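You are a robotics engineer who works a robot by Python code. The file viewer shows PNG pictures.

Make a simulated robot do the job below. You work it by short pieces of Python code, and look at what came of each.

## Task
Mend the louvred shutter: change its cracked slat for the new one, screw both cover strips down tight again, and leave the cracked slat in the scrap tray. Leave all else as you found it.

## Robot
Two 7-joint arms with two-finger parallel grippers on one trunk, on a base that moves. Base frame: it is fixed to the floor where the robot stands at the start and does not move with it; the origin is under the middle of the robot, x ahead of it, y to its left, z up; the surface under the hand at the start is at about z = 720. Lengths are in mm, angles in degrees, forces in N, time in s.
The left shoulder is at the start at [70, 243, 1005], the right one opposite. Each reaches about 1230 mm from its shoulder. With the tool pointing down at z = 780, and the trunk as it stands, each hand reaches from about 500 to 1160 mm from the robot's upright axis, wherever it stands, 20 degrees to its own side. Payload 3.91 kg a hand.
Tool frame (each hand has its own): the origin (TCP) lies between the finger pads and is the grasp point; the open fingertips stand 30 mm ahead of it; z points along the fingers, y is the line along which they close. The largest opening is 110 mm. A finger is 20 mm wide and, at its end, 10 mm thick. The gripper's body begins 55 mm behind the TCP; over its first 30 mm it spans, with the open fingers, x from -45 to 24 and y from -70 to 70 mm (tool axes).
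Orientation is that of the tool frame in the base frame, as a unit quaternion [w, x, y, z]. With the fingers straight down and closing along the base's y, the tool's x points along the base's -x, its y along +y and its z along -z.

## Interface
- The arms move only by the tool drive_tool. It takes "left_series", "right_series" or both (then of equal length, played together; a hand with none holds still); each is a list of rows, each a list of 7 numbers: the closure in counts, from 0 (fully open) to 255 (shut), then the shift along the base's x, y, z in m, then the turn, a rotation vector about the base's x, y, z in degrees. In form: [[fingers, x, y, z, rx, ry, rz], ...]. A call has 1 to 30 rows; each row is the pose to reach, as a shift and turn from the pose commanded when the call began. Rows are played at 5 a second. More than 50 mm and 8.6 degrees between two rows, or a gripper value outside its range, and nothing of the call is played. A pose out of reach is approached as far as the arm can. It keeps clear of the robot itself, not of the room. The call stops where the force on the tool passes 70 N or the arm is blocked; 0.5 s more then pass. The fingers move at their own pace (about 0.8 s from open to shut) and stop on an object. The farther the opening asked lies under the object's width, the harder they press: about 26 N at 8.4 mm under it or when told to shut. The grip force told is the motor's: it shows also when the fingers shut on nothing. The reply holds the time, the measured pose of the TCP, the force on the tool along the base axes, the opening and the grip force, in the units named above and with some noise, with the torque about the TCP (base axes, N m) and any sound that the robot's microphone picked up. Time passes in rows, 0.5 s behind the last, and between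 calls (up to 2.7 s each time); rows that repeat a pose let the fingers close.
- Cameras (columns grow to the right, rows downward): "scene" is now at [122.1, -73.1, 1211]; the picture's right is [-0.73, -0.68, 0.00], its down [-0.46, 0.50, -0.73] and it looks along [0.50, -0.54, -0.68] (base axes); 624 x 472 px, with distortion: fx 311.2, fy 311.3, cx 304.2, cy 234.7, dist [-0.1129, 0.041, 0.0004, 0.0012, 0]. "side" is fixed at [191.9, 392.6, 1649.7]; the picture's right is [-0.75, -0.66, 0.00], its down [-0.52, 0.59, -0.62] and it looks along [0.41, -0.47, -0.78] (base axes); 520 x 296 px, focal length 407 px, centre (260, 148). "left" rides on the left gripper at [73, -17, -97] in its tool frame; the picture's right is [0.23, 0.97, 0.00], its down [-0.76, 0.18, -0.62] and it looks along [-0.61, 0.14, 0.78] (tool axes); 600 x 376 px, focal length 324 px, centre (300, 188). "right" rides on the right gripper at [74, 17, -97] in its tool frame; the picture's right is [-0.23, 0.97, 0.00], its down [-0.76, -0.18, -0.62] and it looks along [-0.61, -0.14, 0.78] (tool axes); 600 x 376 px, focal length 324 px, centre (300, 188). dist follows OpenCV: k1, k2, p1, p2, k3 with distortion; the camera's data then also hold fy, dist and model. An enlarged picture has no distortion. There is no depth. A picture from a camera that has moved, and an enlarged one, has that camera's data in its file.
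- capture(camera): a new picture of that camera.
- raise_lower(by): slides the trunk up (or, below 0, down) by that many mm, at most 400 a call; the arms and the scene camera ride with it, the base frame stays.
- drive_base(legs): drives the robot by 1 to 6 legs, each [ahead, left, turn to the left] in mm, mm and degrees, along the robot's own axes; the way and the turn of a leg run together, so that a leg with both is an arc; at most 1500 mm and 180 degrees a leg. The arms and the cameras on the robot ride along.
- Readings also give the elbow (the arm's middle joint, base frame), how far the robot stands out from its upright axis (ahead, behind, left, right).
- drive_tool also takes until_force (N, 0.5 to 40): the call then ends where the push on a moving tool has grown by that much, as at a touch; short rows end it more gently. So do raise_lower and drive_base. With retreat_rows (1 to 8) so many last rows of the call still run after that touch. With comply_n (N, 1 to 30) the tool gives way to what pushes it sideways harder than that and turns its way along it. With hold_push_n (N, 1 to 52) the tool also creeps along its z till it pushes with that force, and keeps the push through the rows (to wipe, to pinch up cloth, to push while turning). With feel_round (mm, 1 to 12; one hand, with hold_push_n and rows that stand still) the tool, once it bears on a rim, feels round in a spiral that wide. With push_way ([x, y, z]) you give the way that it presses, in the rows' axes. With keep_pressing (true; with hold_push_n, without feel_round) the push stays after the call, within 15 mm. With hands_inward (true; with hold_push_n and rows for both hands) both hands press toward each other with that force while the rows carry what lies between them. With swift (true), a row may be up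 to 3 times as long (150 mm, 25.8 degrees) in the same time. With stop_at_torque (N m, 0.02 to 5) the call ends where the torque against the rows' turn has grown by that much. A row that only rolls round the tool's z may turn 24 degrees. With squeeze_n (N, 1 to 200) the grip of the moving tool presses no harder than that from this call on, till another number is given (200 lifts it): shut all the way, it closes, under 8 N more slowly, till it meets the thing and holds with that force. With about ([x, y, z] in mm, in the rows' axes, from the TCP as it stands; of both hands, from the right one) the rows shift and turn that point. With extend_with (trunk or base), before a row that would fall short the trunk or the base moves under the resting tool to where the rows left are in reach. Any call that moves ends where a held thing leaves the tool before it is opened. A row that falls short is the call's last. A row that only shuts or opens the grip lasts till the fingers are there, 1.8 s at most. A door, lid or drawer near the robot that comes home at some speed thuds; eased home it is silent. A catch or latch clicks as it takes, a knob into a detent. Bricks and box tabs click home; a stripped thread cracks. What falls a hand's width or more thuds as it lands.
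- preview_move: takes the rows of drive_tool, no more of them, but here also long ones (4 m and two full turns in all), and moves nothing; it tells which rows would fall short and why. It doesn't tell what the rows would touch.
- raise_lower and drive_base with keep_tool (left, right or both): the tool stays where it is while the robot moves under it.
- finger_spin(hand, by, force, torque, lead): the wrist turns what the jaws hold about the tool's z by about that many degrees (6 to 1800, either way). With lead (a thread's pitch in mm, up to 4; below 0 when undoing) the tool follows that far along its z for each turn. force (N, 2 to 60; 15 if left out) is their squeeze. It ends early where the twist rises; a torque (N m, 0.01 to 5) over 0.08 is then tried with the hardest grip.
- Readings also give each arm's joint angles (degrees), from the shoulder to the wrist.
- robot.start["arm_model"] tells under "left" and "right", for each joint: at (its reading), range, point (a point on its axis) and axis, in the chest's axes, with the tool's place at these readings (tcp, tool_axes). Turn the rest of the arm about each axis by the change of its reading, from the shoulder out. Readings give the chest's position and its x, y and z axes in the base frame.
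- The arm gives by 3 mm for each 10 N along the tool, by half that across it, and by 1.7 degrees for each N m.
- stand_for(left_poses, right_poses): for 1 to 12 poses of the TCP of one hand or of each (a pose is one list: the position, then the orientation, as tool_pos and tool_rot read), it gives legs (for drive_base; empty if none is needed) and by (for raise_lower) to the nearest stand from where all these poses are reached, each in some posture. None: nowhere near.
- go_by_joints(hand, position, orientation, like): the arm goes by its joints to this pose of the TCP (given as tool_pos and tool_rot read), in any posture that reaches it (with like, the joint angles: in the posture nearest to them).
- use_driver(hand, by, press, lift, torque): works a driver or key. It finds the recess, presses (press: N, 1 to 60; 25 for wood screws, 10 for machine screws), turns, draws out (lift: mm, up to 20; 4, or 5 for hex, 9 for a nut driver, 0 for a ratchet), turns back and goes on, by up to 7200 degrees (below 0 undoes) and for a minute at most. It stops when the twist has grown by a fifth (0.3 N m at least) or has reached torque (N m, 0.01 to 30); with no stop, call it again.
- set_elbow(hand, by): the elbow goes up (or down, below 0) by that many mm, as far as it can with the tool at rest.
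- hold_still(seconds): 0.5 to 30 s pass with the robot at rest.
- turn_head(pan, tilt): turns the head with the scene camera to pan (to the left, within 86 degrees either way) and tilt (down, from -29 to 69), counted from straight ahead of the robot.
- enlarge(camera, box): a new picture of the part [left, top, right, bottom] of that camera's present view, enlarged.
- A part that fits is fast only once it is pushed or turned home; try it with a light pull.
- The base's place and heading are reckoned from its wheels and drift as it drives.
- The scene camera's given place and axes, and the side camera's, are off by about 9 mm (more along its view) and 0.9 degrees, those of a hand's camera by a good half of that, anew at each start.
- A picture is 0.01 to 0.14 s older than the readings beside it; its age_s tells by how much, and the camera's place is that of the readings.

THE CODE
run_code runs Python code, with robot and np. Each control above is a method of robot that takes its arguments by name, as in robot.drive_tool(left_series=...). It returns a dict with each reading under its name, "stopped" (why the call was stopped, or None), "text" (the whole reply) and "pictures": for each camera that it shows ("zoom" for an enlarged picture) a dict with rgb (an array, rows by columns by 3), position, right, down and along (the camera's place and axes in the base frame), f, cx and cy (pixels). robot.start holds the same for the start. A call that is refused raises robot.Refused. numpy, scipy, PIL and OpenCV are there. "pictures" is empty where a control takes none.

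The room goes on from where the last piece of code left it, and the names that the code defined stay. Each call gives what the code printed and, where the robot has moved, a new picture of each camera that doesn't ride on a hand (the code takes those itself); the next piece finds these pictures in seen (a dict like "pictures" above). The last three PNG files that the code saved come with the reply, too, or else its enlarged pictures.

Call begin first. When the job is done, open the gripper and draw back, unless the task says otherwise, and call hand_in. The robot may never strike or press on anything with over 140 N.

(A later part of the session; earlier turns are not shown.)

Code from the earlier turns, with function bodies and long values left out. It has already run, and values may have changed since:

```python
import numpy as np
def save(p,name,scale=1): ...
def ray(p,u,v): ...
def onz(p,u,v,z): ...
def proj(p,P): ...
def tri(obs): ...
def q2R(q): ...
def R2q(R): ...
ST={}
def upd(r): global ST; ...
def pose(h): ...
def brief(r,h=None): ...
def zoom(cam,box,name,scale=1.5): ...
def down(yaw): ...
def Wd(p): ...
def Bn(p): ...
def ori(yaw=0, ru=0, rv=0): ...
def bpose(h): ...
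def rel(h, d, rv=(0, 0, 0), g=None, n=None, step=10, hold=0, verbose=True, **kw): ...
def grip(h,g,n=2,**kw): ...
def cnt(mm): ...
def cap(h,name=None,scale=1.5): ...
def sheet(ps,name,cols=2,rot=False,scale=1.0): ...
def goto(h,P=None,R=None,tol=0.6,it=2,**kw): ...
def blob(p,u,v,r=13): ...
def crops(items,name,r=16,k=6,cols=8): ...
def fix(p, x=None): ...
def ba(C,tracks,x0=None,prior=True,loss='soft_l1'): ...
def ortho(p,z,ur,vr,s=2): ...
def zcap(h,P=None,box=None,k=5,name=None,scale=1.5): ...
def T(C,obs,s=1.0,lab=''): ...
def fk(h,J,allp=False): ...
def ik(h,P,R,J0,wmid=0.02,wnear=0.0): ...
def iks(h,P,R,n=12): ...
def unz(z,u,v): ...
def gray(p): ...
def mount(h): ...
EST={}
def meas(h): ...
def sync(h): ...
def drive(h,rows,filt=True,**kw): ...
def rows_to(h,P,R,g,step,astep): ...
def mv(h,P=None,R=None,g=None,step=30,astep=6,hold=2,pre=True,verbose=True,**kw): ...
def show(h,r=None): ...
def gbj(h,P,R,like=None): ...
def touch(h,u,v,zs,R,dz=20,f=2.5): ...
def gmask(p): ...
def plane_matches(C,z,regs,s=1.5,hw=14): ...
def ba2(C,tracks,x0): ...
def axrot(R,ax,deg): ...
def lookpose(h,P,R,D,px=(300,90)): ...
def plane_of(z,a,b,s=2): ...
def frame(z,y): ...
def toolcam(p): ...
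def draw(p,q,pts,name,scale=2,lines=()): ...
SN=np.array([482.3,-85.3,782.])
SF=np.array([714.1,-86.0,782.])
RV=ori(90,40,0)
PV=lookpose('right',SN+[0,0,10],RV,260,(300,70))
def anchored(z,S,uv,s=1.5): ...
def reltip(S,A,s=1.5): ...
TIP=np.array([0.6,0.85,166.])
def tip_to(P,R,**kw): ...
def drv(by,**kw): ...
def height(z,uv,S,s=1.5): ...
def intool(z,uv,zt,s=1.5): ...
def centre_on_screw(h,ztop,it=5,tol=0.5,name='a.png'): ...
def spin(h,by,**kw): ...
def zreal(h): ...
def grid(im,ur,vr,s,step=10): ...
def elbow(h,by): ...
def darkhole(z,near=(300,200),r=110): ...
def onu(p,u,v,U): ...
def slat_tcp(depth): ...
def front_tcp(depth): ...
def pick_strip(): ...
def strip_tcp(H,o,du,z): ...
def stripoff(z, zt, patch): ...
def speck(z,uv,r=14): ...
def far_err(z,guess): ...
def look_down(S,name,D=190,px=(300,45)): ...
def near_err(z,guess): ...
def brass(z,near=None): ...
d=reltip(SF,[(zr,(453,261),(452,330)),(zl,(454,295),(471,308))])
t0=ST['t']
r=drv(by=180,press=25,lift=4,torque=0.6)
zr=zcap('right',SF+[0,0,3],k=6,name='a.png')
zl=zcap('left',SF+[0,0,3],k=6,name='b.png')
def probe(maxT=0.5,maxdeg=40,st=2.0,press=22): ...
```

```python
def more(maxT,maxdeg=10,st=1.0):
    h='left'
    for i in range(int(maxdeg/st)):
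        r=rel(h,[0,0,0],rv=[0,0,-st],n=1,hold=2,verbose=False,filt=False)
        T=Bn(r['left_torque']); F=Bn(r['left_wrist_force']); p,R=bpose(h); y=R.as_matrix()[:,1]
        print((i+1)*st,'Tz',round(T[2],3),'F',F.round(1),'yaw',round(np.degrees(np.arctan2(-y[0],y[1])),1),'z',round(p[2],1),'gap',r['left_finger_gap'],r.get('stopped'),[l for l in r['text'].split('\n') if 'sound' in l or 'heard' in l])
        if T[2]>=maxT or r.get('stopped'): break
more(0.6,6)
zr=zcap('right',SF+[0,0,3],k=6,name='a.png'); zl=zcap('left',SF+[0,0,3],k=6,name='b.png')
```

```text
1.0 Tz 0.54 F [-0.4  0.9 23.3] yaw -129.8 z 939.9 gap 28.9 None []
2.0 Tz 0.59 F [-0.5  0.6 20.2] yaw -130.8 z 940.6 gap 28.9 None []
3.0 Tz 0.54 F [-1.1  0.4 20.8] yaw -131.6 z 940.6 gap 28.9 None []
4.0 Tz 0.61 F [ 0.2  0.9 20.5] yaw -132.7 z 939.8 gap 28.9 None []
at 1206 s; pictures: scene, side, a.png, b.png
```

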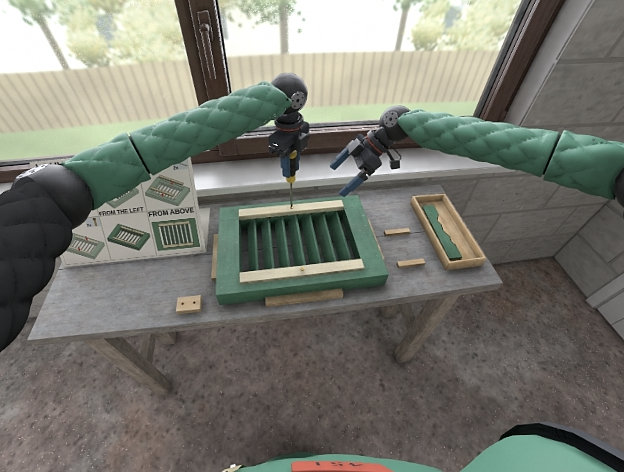

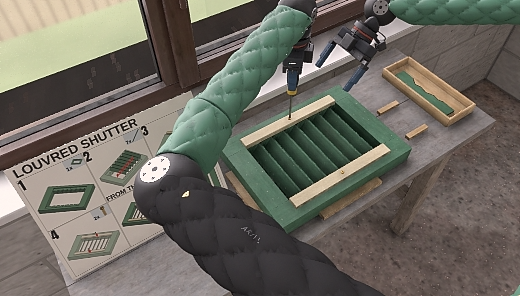

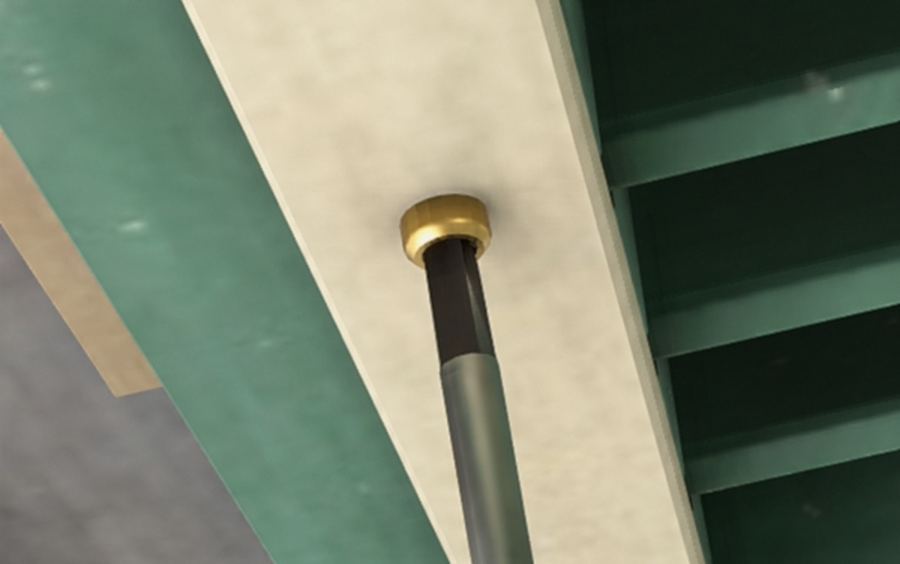

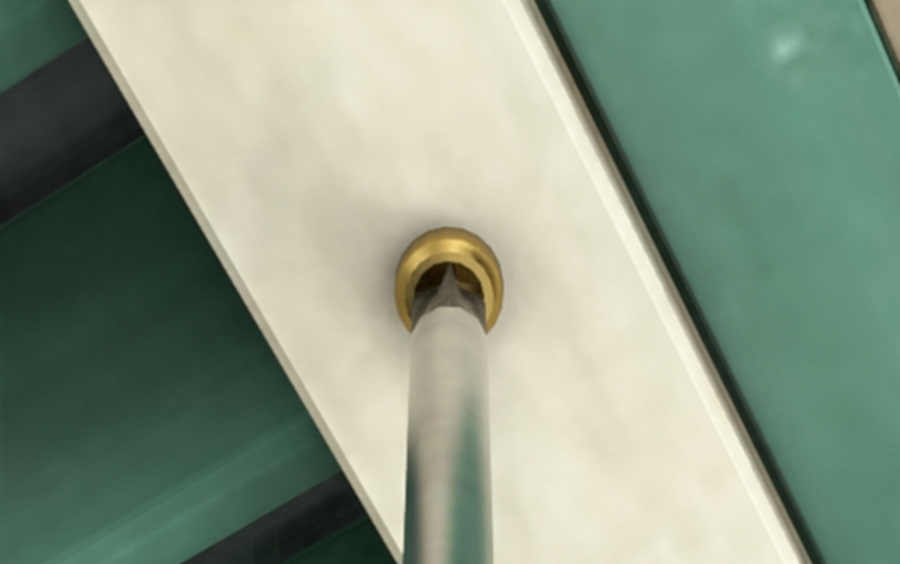

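```python
more(0.68,8,1.0)
```

```text
1.0 Tz 0.57 F [-0.6 -0.4 20.4] yaw -133.9 z 940.6 gap 28.9 None []
2.0 Tz 0.61 F [-0.4  0.9 20.4] yaw -134.6 z 940.5 gap 28.9 None []
3.0 Tz 0.6 F [-0.7  1.1 20.6] yaw -135.6 z 940.5 gap 28.9 None []
4.0 Tz 0.59 F [ 0.  -0.1 20.8] yaw -136.5 z 940.5 gap 28.9 None []
5.0 Tz 0.59 F [-1.1  0.5 20. ] yaw -137.5 z 940.7 gap 28.9 None []
6.0 Tz 0.64 F [-0.6  0.6 21.2] yaw -138.3 z 940.7 gap 28.9 None []
7.0 Tz 0.74 F [-0.7  0.5 20.7] yaw -139.5 z 940.7 gap 28.9 None []
at 1211 s; pictures: scene, side
```

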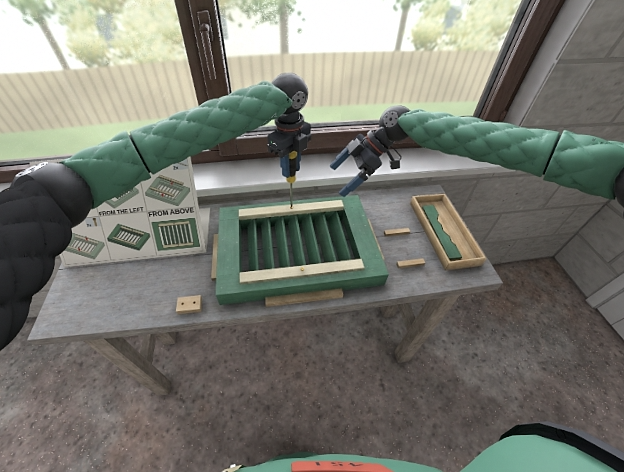

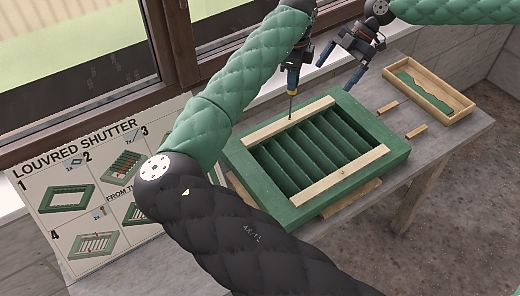

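```python
Ts=[]
for i in range(4):
    r=rel('left',[0,0,0],n=1,verbose=False,filt=False); Ts.append(Bn(r['left_torque'])[2])
print(np.round(Ts,2))
rel('left',[0,0,0],rv=[0,0,3],n=2,hold=1,filt=False)
rel('left',[0,0,7],n=4,hold=1,filt=False)
rel('left',[0,0,14],n=4,hold=2,filt=False)
sync('left')
zr=zcap('right',SF+[0,0,3],k=6,name='a.png'); zl=zcap('left',SF+[0,0,3],k=6,name='b.png')
show('left')
```

```text
[0.68 0.68 0.67 0.62]
left B [712.9 -88.2 941.5] est [713.9 -87.4 940.8] z [-0.009, -0.005, -1.0] y [0.67, -0.742, -0.002] F [-0.3  0.7 20.2] T [ 0.12 -0.01 -0.11] gap 28.9 gf 26.2
    J [73, 15, -77, 82, 73, -95, -73] elb [ 461.  350. 1100.]  
left B [712.7 -87.9 941.5] est [713.9 -87.4 947.8] z [-0.007, -0.008, -1.0] y [0.672, -0.741, 0.002] F [0.2 0.8 4.2] T [-0.05 -0.16  0.04] gap 28.9 gf 26.4
    J [73, 15, -77, 83, 73, -95, -73] elb [ 459.  351. 1097.]  
left B [713.4 -87.2 952.5] est [713.9 -87.4 961.8] z [-0.01, -0.007, -1.0] y [0.671, -0.741, -0.001] F [ 0.   0.  -1.8] T [ 0.   -0.01 -0.04] gap 28.9 gf 26.6
    J [74, 15, -77, 83, 74, -96, -73] elb [ 460.  354. 1106.]  
left B [713.4 -87.2 952.5] est [714.  -87.4 952.1] z [-0.01, -0.007, -1.0] y [0.671, -0.741, -0.001] F [ 0.   0.  -1.8] T [ 0.   -0.01 -0.04] gap 28.9 gf 26.6
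    J [74, 15, -77, 83, 74, -96, -73] elb [ 460.  354. 1106.]
at 1216 s; pictures: scene, side, a.png, b.png
```

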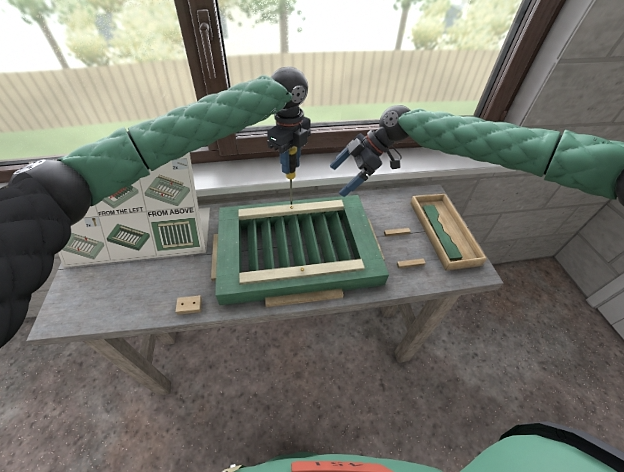

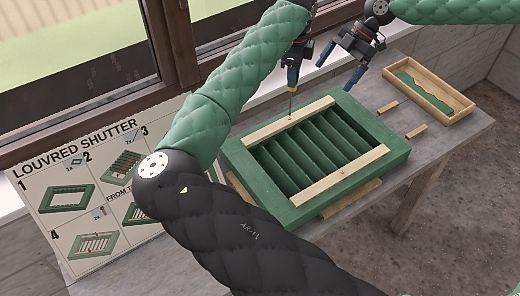

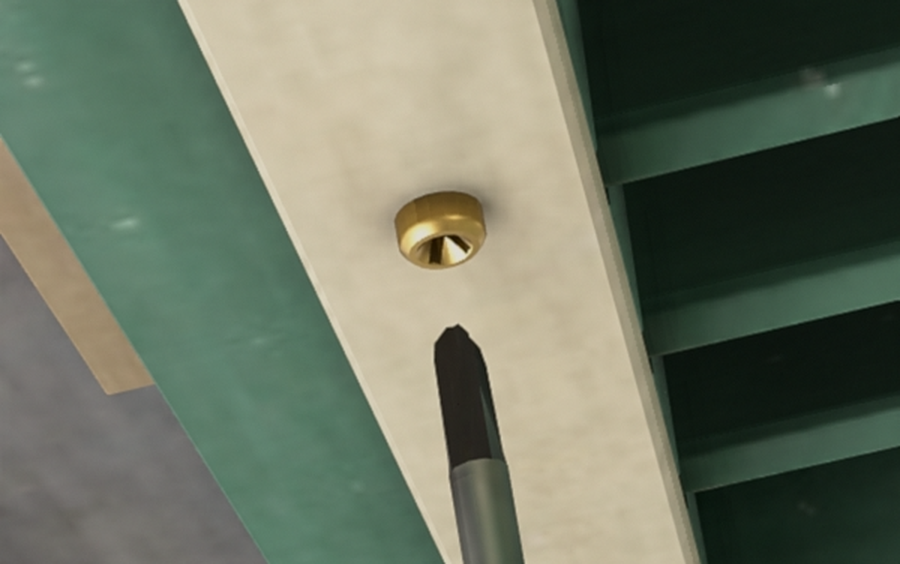

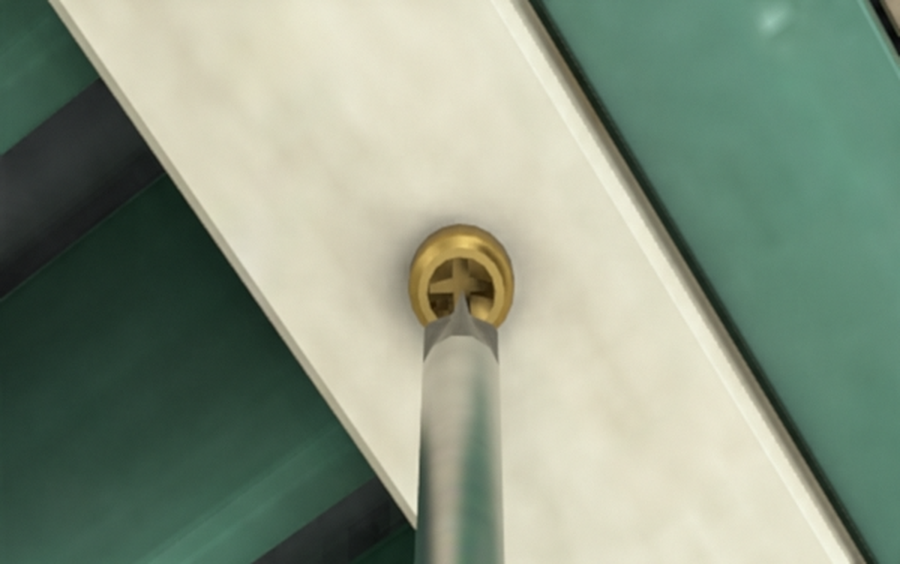

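```python
tip_to(SF+[0,0,45],ori(-110),step=10,hold=0)
mv('right',PV+[0,-45,0],RV,g=0,hold=2)
S=SN+[0,0,3.8]
tip_to(S+[0,0,40],ori(-90),step=15)
tip_to(S+[0.5,-1,7],ori(-90),step=8,hold=4)
zr=zcap('right',S+[0,0,3],k=6,name='a.png'); zl=zcap('left',S+[0,0,3],k=6,name='b.png')
```

```text
left B [714.8 -85.7 992.7] est [713.1 -86.3 993. ] z [-0.003, 0.0, -1.0] y [0.94, -0.342, -0.003] F [-0.4  0.7 -1.2] T [-0.03  0.02  0.04] gap 28.9 gf 26.4
    J [75, 15, -74, 84, 73, -100, -45] elb [ 460.  348. 1116.]  
right B [ 480.5 -233.3  901.7] est [ 481.  -231.9  901. ] z [-0.003, 0.644, -0.765] y [-1.0, -0.002, 0.003] F [ 0.5  0.6 -0.3] T [-0.02 -0.01  0.03] gap 110.0 gf 0.1
    J [71, 69, -92, 123, 103, -46, -49] elb [ 171. -734. 1177.]  
left B [480.1 -87.8 992. ] est [480.9 -86.9 991.8] z [0.001, 0.002, -1.0] y [1.0, -0.004, 0.001] F [ 1.2  0.1 -0.4] T [-0.05  0.01  0.01] gap 28.9 gf 25.6
    J [74, 21, -80, 116, 78, -100, 1] elb [ 447.  409. 1109.]  
left B [480.8 -85.7 957.3] est [481.8 -86.4 958.4] z [0.001, 0.002, -1.0] y [1.0, -0.004, 0.001] F [-0.1  0.2 -0.9] T [0.   0.02 0.  ] gap 28.9 gf 25.9
    J [72, 22, -82, 115, 75, -98, 0] elb [ 439.  413. 1090.]
at 1226 s; pictures: scene, side, a.png, b.png
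```

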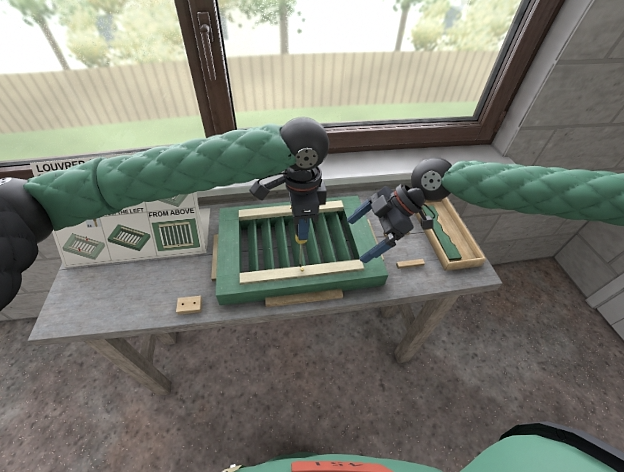

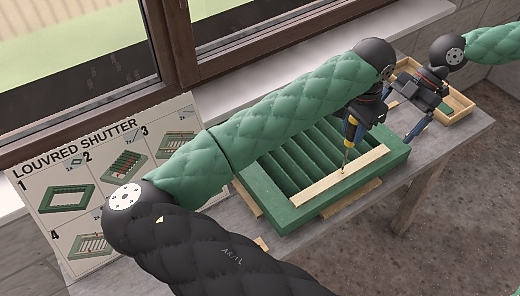

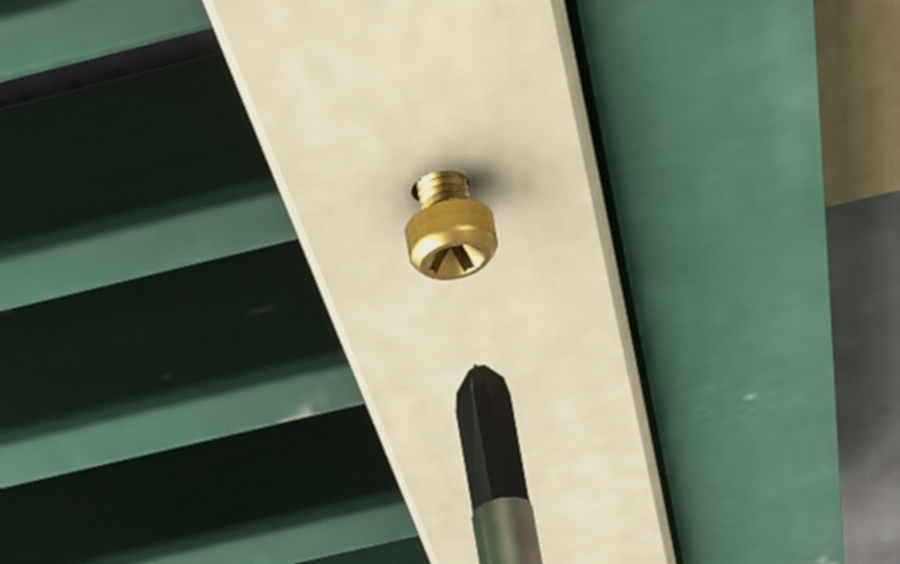

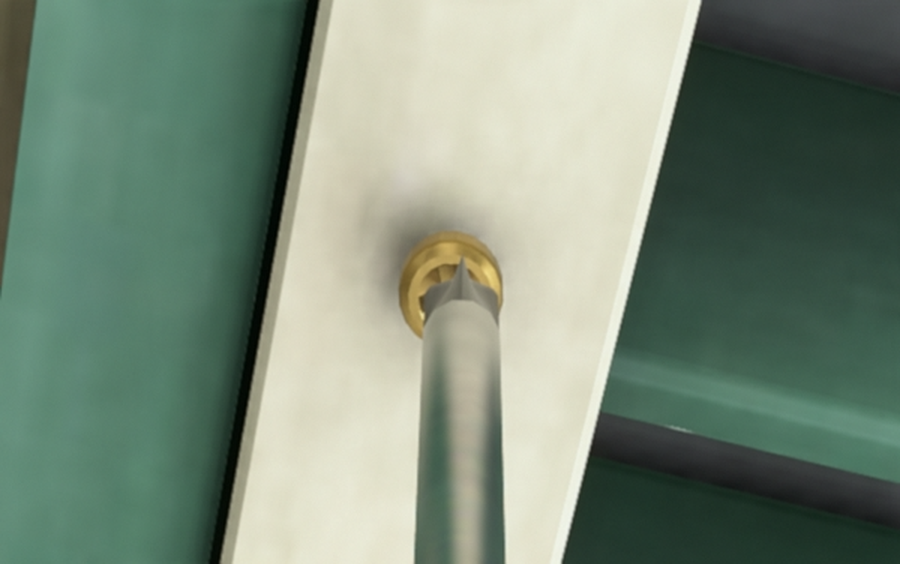

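```python
d=reltip(S,[(zr,(454,259),(478,366)),(zl,(450,298),(463,270))])
rel('left',[-d[0],-d[1],min(0,5.5-d[2])],hold=4,filt=False)
zr=zcap('right',S+[0,0,3],k=6,name='a.png'); zl=zcap('left',S+[0,0,3],k=6,name='b.png')
```

```text
anchor shift [0.29 0.02 0.07]
anchor shift [ 0.25  1.6  -0.41]
tip - target [-0.08  4.85  9.38] [0.12, 0.12]
left B [482.5 -90.6 954.5] est [481.9 -91.2 954.5] z [0.001, 0.002, -1.0] y [1.0, -0.004, 0.001] F [ 0.3 -0.2 -0.8] T [-0.01  0.04  0.02] gap 28.9 gf 25.9
    J [72, 21, -82, 114, 74, -98, 0] elb [ 436.  408. 1092.]
at 1227 s; pictures: scene, side, a.png, b.png
```

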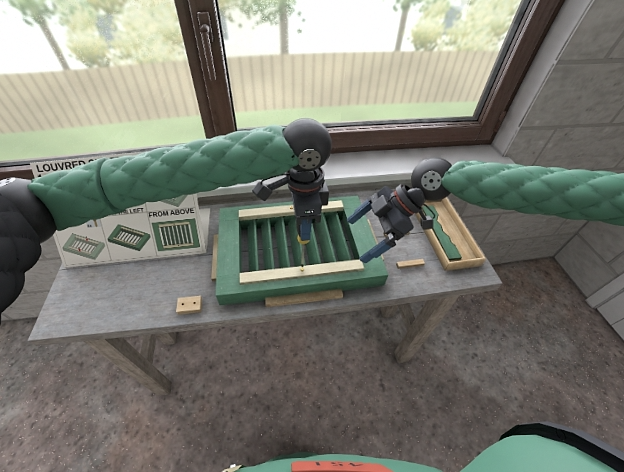

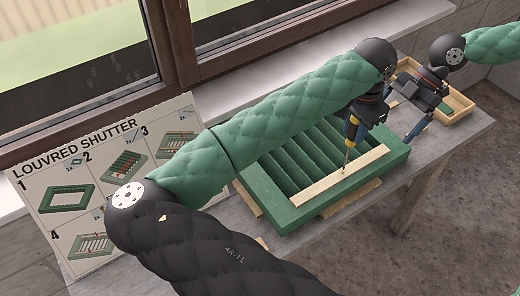

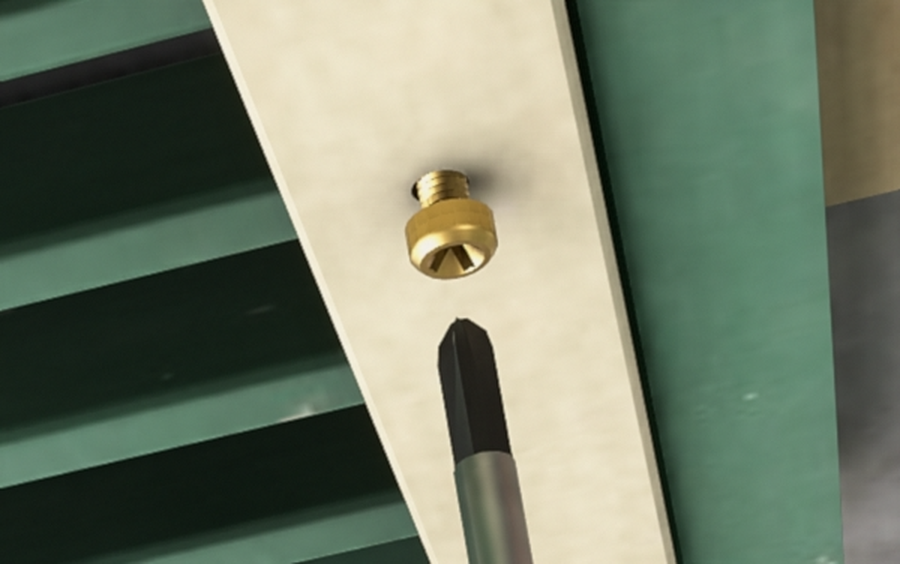

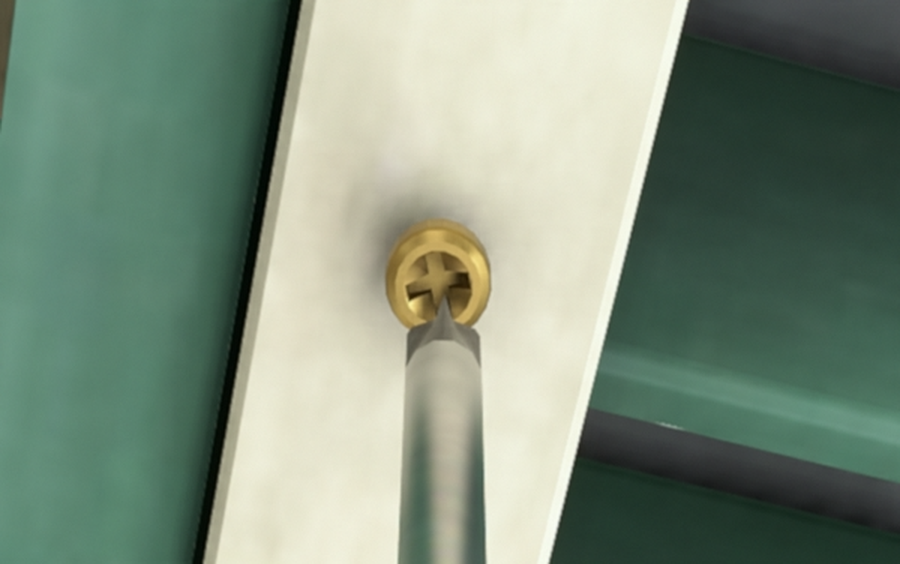

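```python
d=reltip(S,[(zr,(454,259),(461,319)),(zl,(438,285),(444,311))])
t0=ST['t']
r=drv(by=900,press=20,lift=4)
print(r['stopped'], r['t']-t0)
zr=zcap('right',S+[0,0,3],k=6,name='a.png'); zl=zcap('left',S+[0,0,3],k=6,name='b.png')
```

```text
anchor shift [0.2  0.02 0.05]
anchor shift [ 1.    0.93 -0.18]
tip - target [ 0.45 -0.22  6.66] [0.12, 0.12]
left B [480.2 -87.  946.5] est [480.6 -86.4 947.1] z [-0.013, 0.008, -1.0] y [-0.538, -0.843, 0.0] F [-0.2 -0.1 -1.3] T [-0.01 -0.   -0.04] gap 29.2 gf 26.0
    J [82, 22, -94, 114, 81, -87, -120] elb [ 458.  414. 1178.]  ['turned: 778.0']
None 58.40000000000009
at 1285 s; pictures: scene, side, a.png, b.png
```

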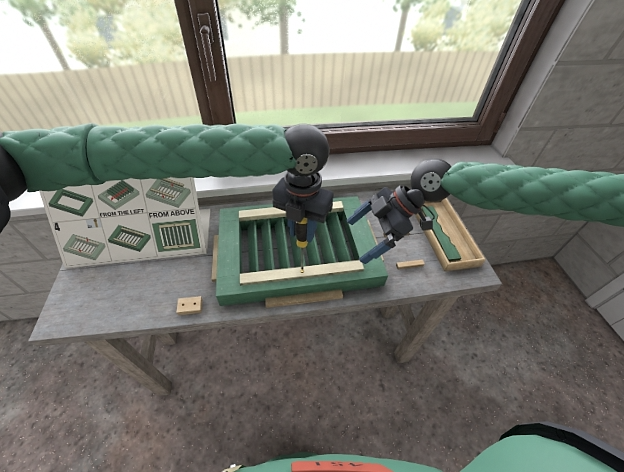

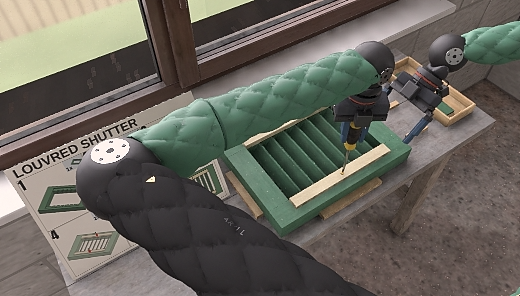

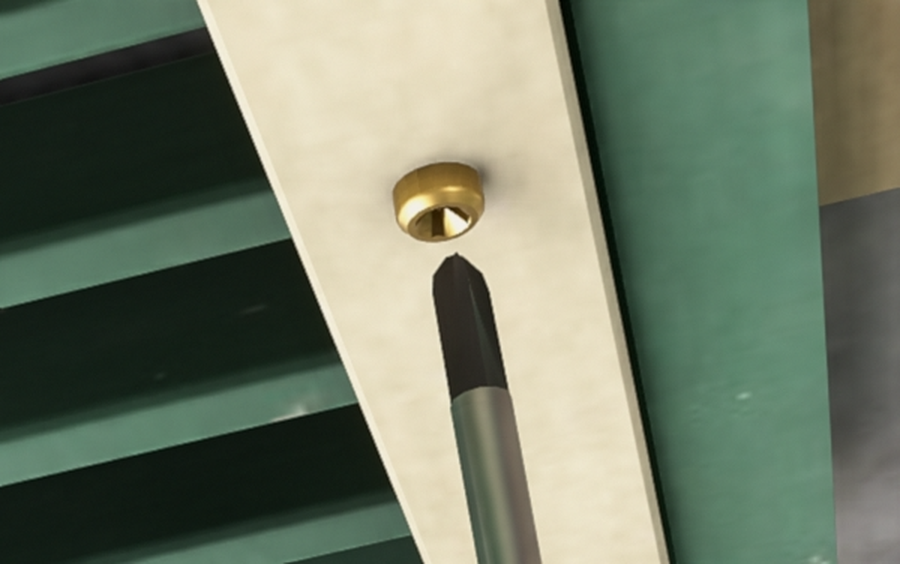

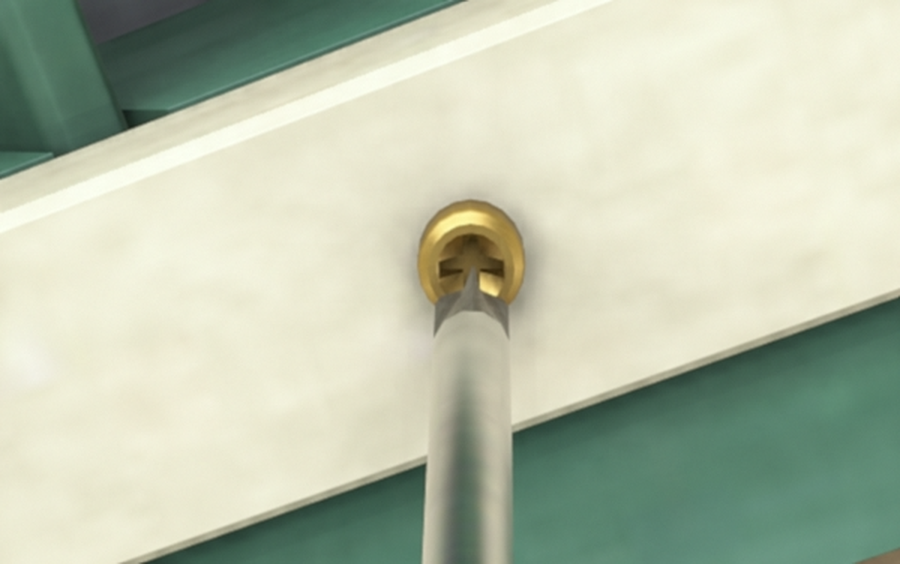

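```python
print(height(zr,(442,221),SN))
d=reltip(SN,[(zr,(442,221),(457,254)),(zl,(471,266),(472,281))])
tipnow=EST['left'][0]+EST['left'][1].apply(TIP); aim=tipnow-d; print('aim in hand reckoning',aim)
rel('left',[0,0,5],hold=2,filt=False)
tip_to(aim+[0,0,9],ori(-150),astep=8,hold=0)
tip_to(aim+[0,0,5.5],ori(-90),astep=8,hold=4)
zr=zcap('right',SN+[0,0,3],k=6,name='a.png'); zl=zcap('left',SN+[0,0,3],k=6,name='b.png')
```

```text
781.6090343646316
anchor shift [0.23 0.16 0.29]
anchor shift [ 0.55  1.16 -0.03]
tip - target [-0.55  0.04  3.74] [0.37, 0.37]
aim in hand reckoning [478.91 -85.86 777.37]
left B [479.3 -85.4 951.5] est [480.6 -86.4 952.1] z [-0.013, 0.008, -1.0] y [-0.538, -0.843, 0.0] F [ 0.1  0.  -1.2] T [-0.01 -0.02 -0.01] gap 29.2 gf 25.9
    J [82, 22, -94, 114, 81, -87, -120] elb [ 457.  417. 1179.]  
left B [477.7 -85.  952.4] est [478.  -85.4 952.4] z [-0.006, 0.004, -1.0] y [0.508, -0.861, -0.006] F [ 0.2  0.1 -1. ] T [0.01 0.01 0.01] gap 29.2 gf 26.4
    J [79, 22, -90, 115, 79, -90, -57] elb [ 448.  418. 1153.]  
left B [477.  -86.5 947.9] est [477.7 -86.6 948.4] z [-0.002, 0.007, -1.0] y [1.0, 0.002, -0.002] F [-0.3  0.1 -1.2] T [-0.03 -0.04  0.01] gap 29.2 gf 25.6
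    J [75, 22, -87, 115, 76, -94, 2] elb [ 445.  415. 1121.]
at 1290 s; pictures: scene, side, a.png, b.png
```

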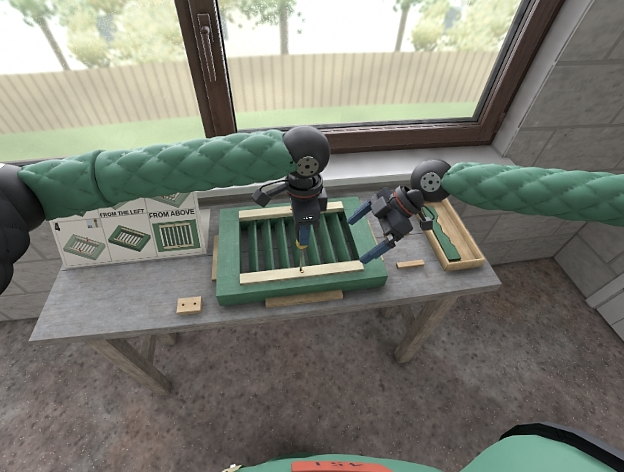

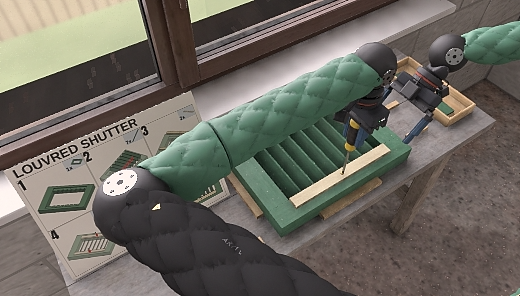

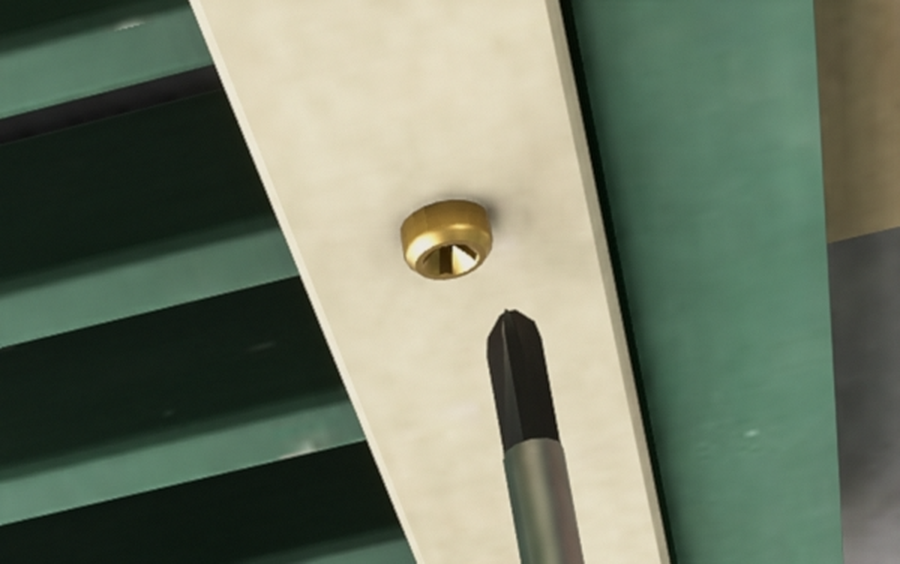

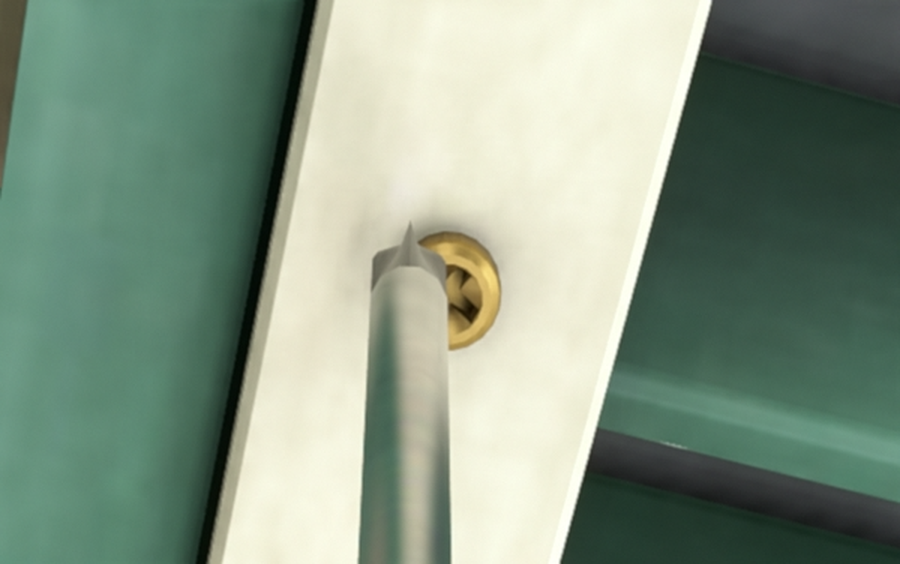

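```python
d=reltip(SN,[(zr,(450,259),(509,311)),(zl,(448,297),(410,236))])
rel('left',[-d[0],-d[1],5.5-d[2]],hold=4,filt=False)
zr=zcap('right',SN+[0,0,3],k=6,name='a.png'); zl=zcap('left',SN+[0,0,3],k=6,name='b.png')
```

```text
anchor shift [0.06 0.04 0.07]
anchor shift [ 0.02  1.79 -0.46]
tip - target [-4.57  5.02  4.23] [0.06, 0.06]
left B [482.6 -91.5 949. ] est [482.3 -91.6 949.7] z [-0.002, 0.007, -1.0] y [1.0, 0.002, -0.002] F [ 0.3 -0.5 -0.6] T [-0.01 -0.01  0.02] gap 29.2 gf 25.8
    J [75, 22, -86, 114, 76, -94, 1] elb [ 446.  411. 1123.]
at 1291 s; pictures: scene, side, a.png, b.png
```

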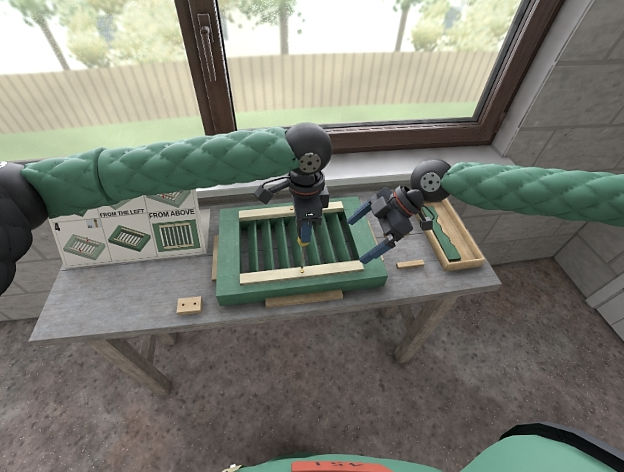

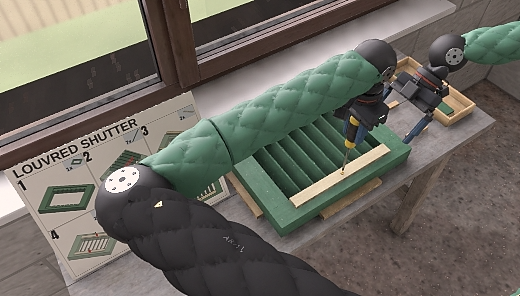

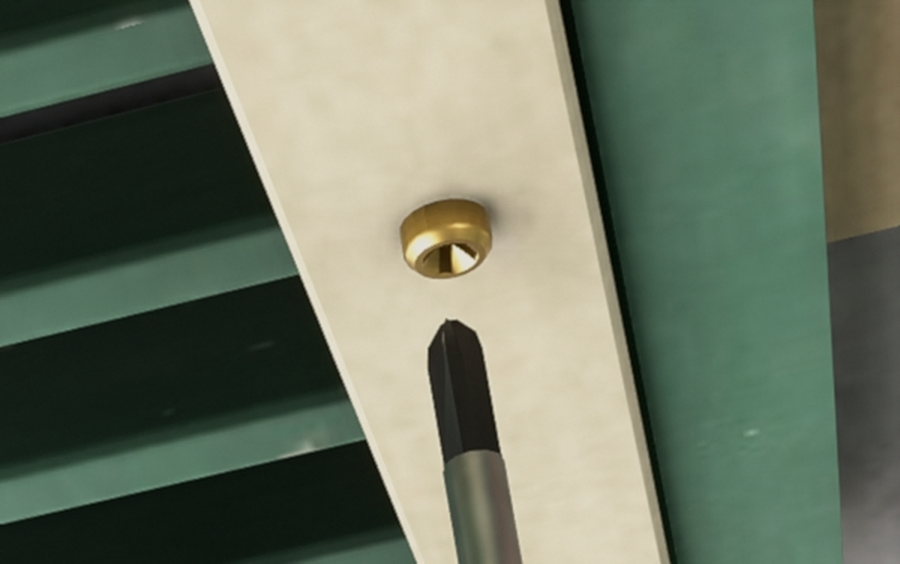

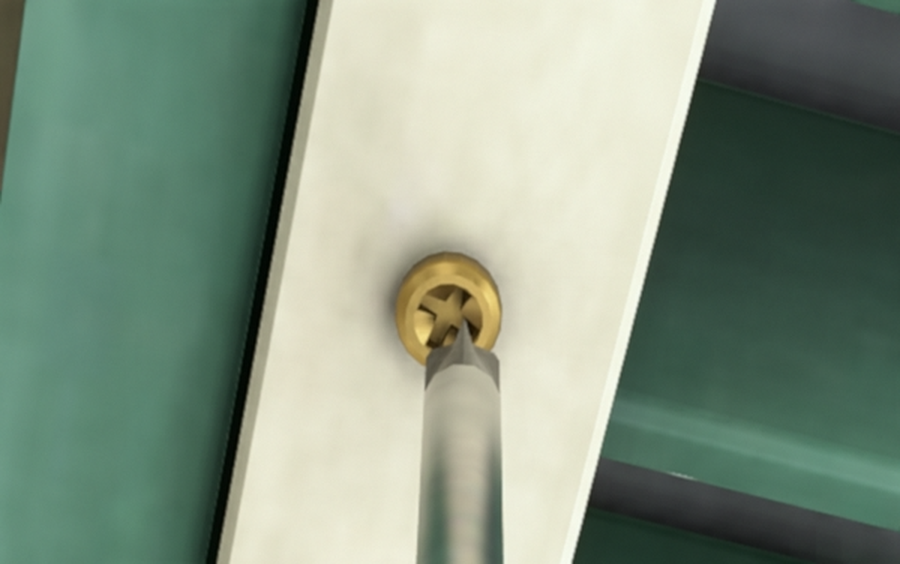

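```python
d=reltip(SN,[(zr,(450,258),(450,321)),(zl,(448,317),(464,335))])
rel('left',[-d[0]*0.8,-d[1]*0.8,-1],hold=4,filt=False)
t0=ST['t']
r=drv(by=180,press=25,lift=4,torque=0.6)
print(r['stopped'], r['t']-t0)
zr=zcap('right',SN+[0,0,3],k=6,name='a.png'); zl=zcap('left',SN+[0,0,3],k=6,name='b.png')
```

```text
anchor shift [-0.    0.08  0.13]
anchor shift [-0.18  2.91 -0.71]
tip - target [1.18 0.51 6.42] [0.07, 0.07]
left B [481.5 -92.1 949.9] est [481.3 -92.  948.7] z [-0.002, 0.007, -1.0] y [1.0, 0.002, -0.002] F [ 0.1 -0.2 -0.6] T [-0.04 -0.    0.03] gap 29.2 gf 25.8
    J [75, 21, -86, 114, 76, -94, 1] elb [ 447.  411. 1118.]  
left B [482.6 -87.  939.9] est [481.9 -87.4 939.8] z [-0.028, -0.002, -1.0] y [0.033, -0.999, 0.001] F [-1.1  0.   2.5] T [-0.02  0.09 -0.01] gap 29.2 gf 25.9
    J [79, 22, -91, 114, 80, -89, -87] elb [ 450.  418. 1151.] STOP the twist has grown ['turned: 40.0', 'stopped: the twist has grown']
the twist has grown 15.699999999999818
at 1308 s; pictures: scene, side, a.png, b.png
```

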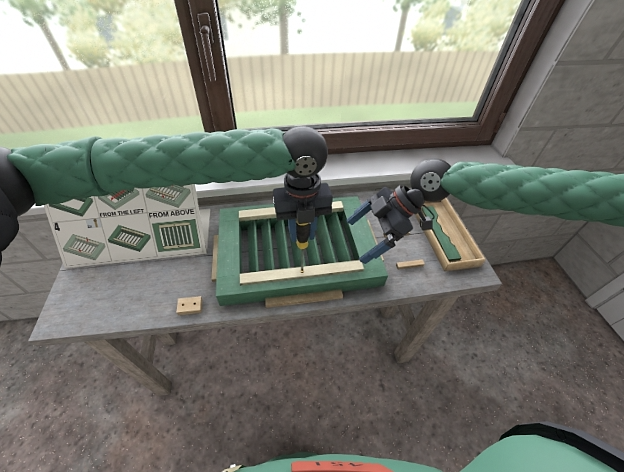

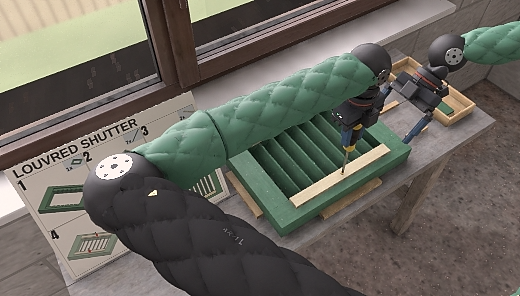

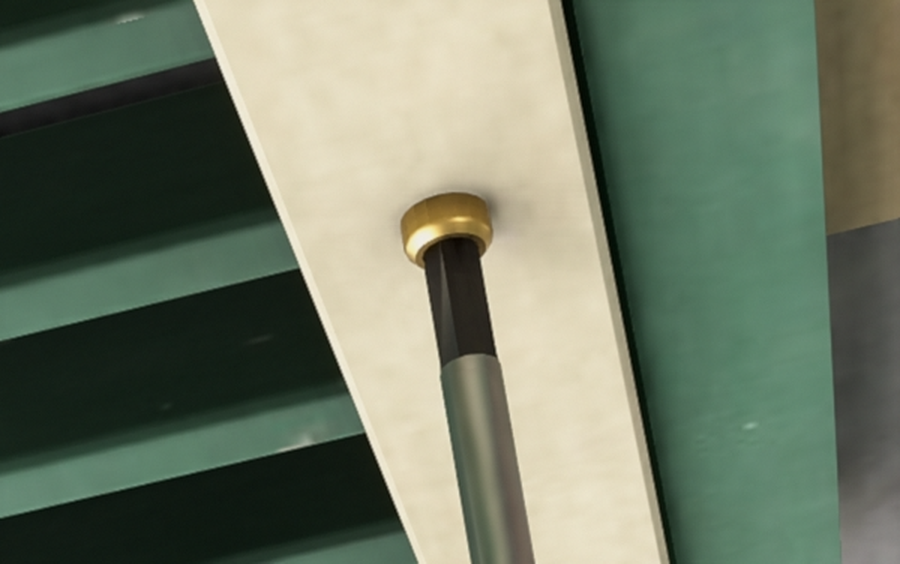

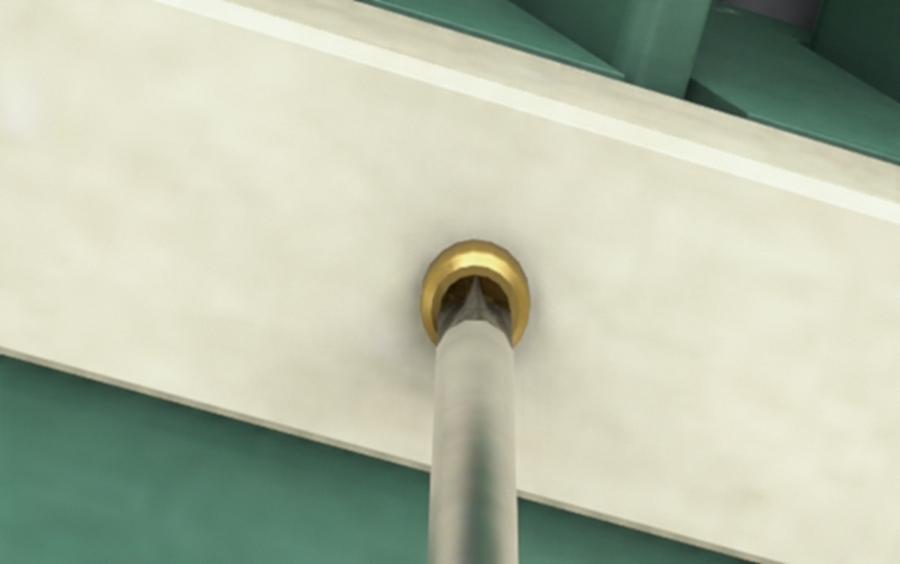

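```python
o=probe(maxT=0.4,maxdeg=16)
more(0.66,5)
```

```text
left B [482.1 -87.2 939.9] est [482.  -86.8 939.8] z [-0.022, -0.001, -1.0] y [0.033, -0.999, 0.001] F [-0.8 -0.3 19. ] T [0.12 0.23 0.03] gap 29.2 gf 26.0
    J [79, 22, -91, 114, 79, -89, -87] elb [ 454.  415. 1150.]  
left B [482.2 -87.2 939.9] est [482.  -86.8 939.8] z [-0.022, -0.001, -1.0] y [0.033, -0.999, 0.001] F [-2.3  0.3 18.7] T [0.09 0.21 0.04] gap 29.2 gf 25.9
    J [79, 22, -91, 114, 79, -89, -87] elb [ 454.  415. 1150.]  
2.0 Tz 0.34 F [-2.3  1.5 19.7] yaw -179.5 z 941.2 None []
4.0 Tz 0.53 F [-1.6 -0.3 19.7] yaw 179.0 z 939.3 None []
1.0 Tz 0.53 F [-1.4  0.2 19.4] yaw 178.0 z 939.3 gap 29.2 None []
2.0 Tz 0.57 F [-0.5  0.4 19.4] yaw 176.7 z 939.3 gap 29.2 None []
3.0 Tz 0.52 F [-0.9  0.1 18.9] yaw 176.0 z 939.3 gap 29.2 None []
4.0 Tz 0.46 F [-2.5  0.8 18.9] yaw 174.9 z 939.3 gap 29.2 None []
5.0 Tz 0.57 F [-1.4 -0.6 19.1] yaw 173.8 z 940.3 gap 29.2 None []
at 1316 s; pictures: scene, side
```

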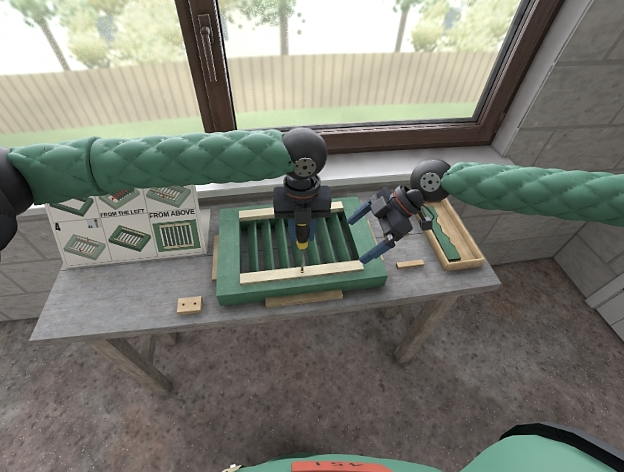

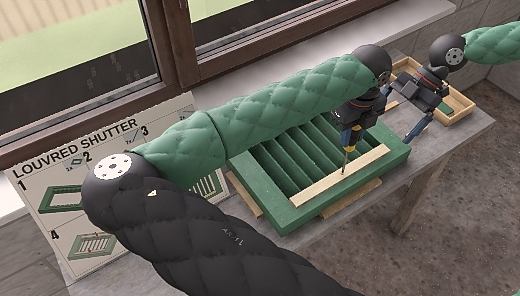

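```python
def more2(maxT,n=4,st=2.0):
    h='left'
    for i in range(n):
        Ts=[]
        r=rel(h,[0,0,0],rv=[0,0,-st],n=2,hold=1,verbose=False,filt=False); Ts.append(Bn(r['left_torque'])[2]); txt=r['text']
        for k in range(3):
            r=rel(h,[0,0,0],n=1,verbose=False,filt=False); Ts.append(Bn(r['left_torque'])[2]); txt+=r['text']
        F=Bn(r['left_wrist_force']); p,R=bpose(h); y=R.as_matrix()[:,1]
        print((i+1)*st,'Tz',np.round(Ts,2),np.mean(Ts).round(3),'F',F.round(1),'yaw',round(np.degrees(np.arctan2(-y[0],y[1])),1),'z',round(p[2],1),'gap',r['left_finger_gap'],r.get('stopped'),[l for l in txt.split('\n') if 'sound' in l or 'heard' in l or 'crack' in l])
        if np.mean(Ts)>=maxT or r.get('stopped'): break
more2(0.64,5)
zr=zcap('right',SN+[0,0,3],k=6,name='a.png'); zl=zcap('left',SN+[0,0,3],k=6,name='b.png')
```

```text
2.0 Tz [0.54 0.53 0.29 0.29] 0.413 F [-1.4  0.5 18.1] yaw 171.6 z 940.3 gap 29.2 None []
4.0 Tz [0.72 0.61 0.43 0.29] 0.512 F [-1.2  1.5 21.4] yaw 169.3 z 940.3 gap 29.2 None []
6.0 Tz [0.68 0.54 0.5  0.45] 0.543 F [-0.6  0.3 18.4] yaw 167.5 z 940.2 gap 29.2 None []
8.0 Tz [0.65 0.54 0.51 0.42] 0.53 F [-0.1 -0.  20.8] yaw 165.6 z 940.2 gap 29.2 None []
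10.0 Tz [0.76 0.61 0.51 0.41] 0.572 F [ 0.1 -0.2 21. ] yaw 163.7 z 940.0 gap 29.2 None []
at 1324 s; pictures: scene, side, a.png, b.png
```

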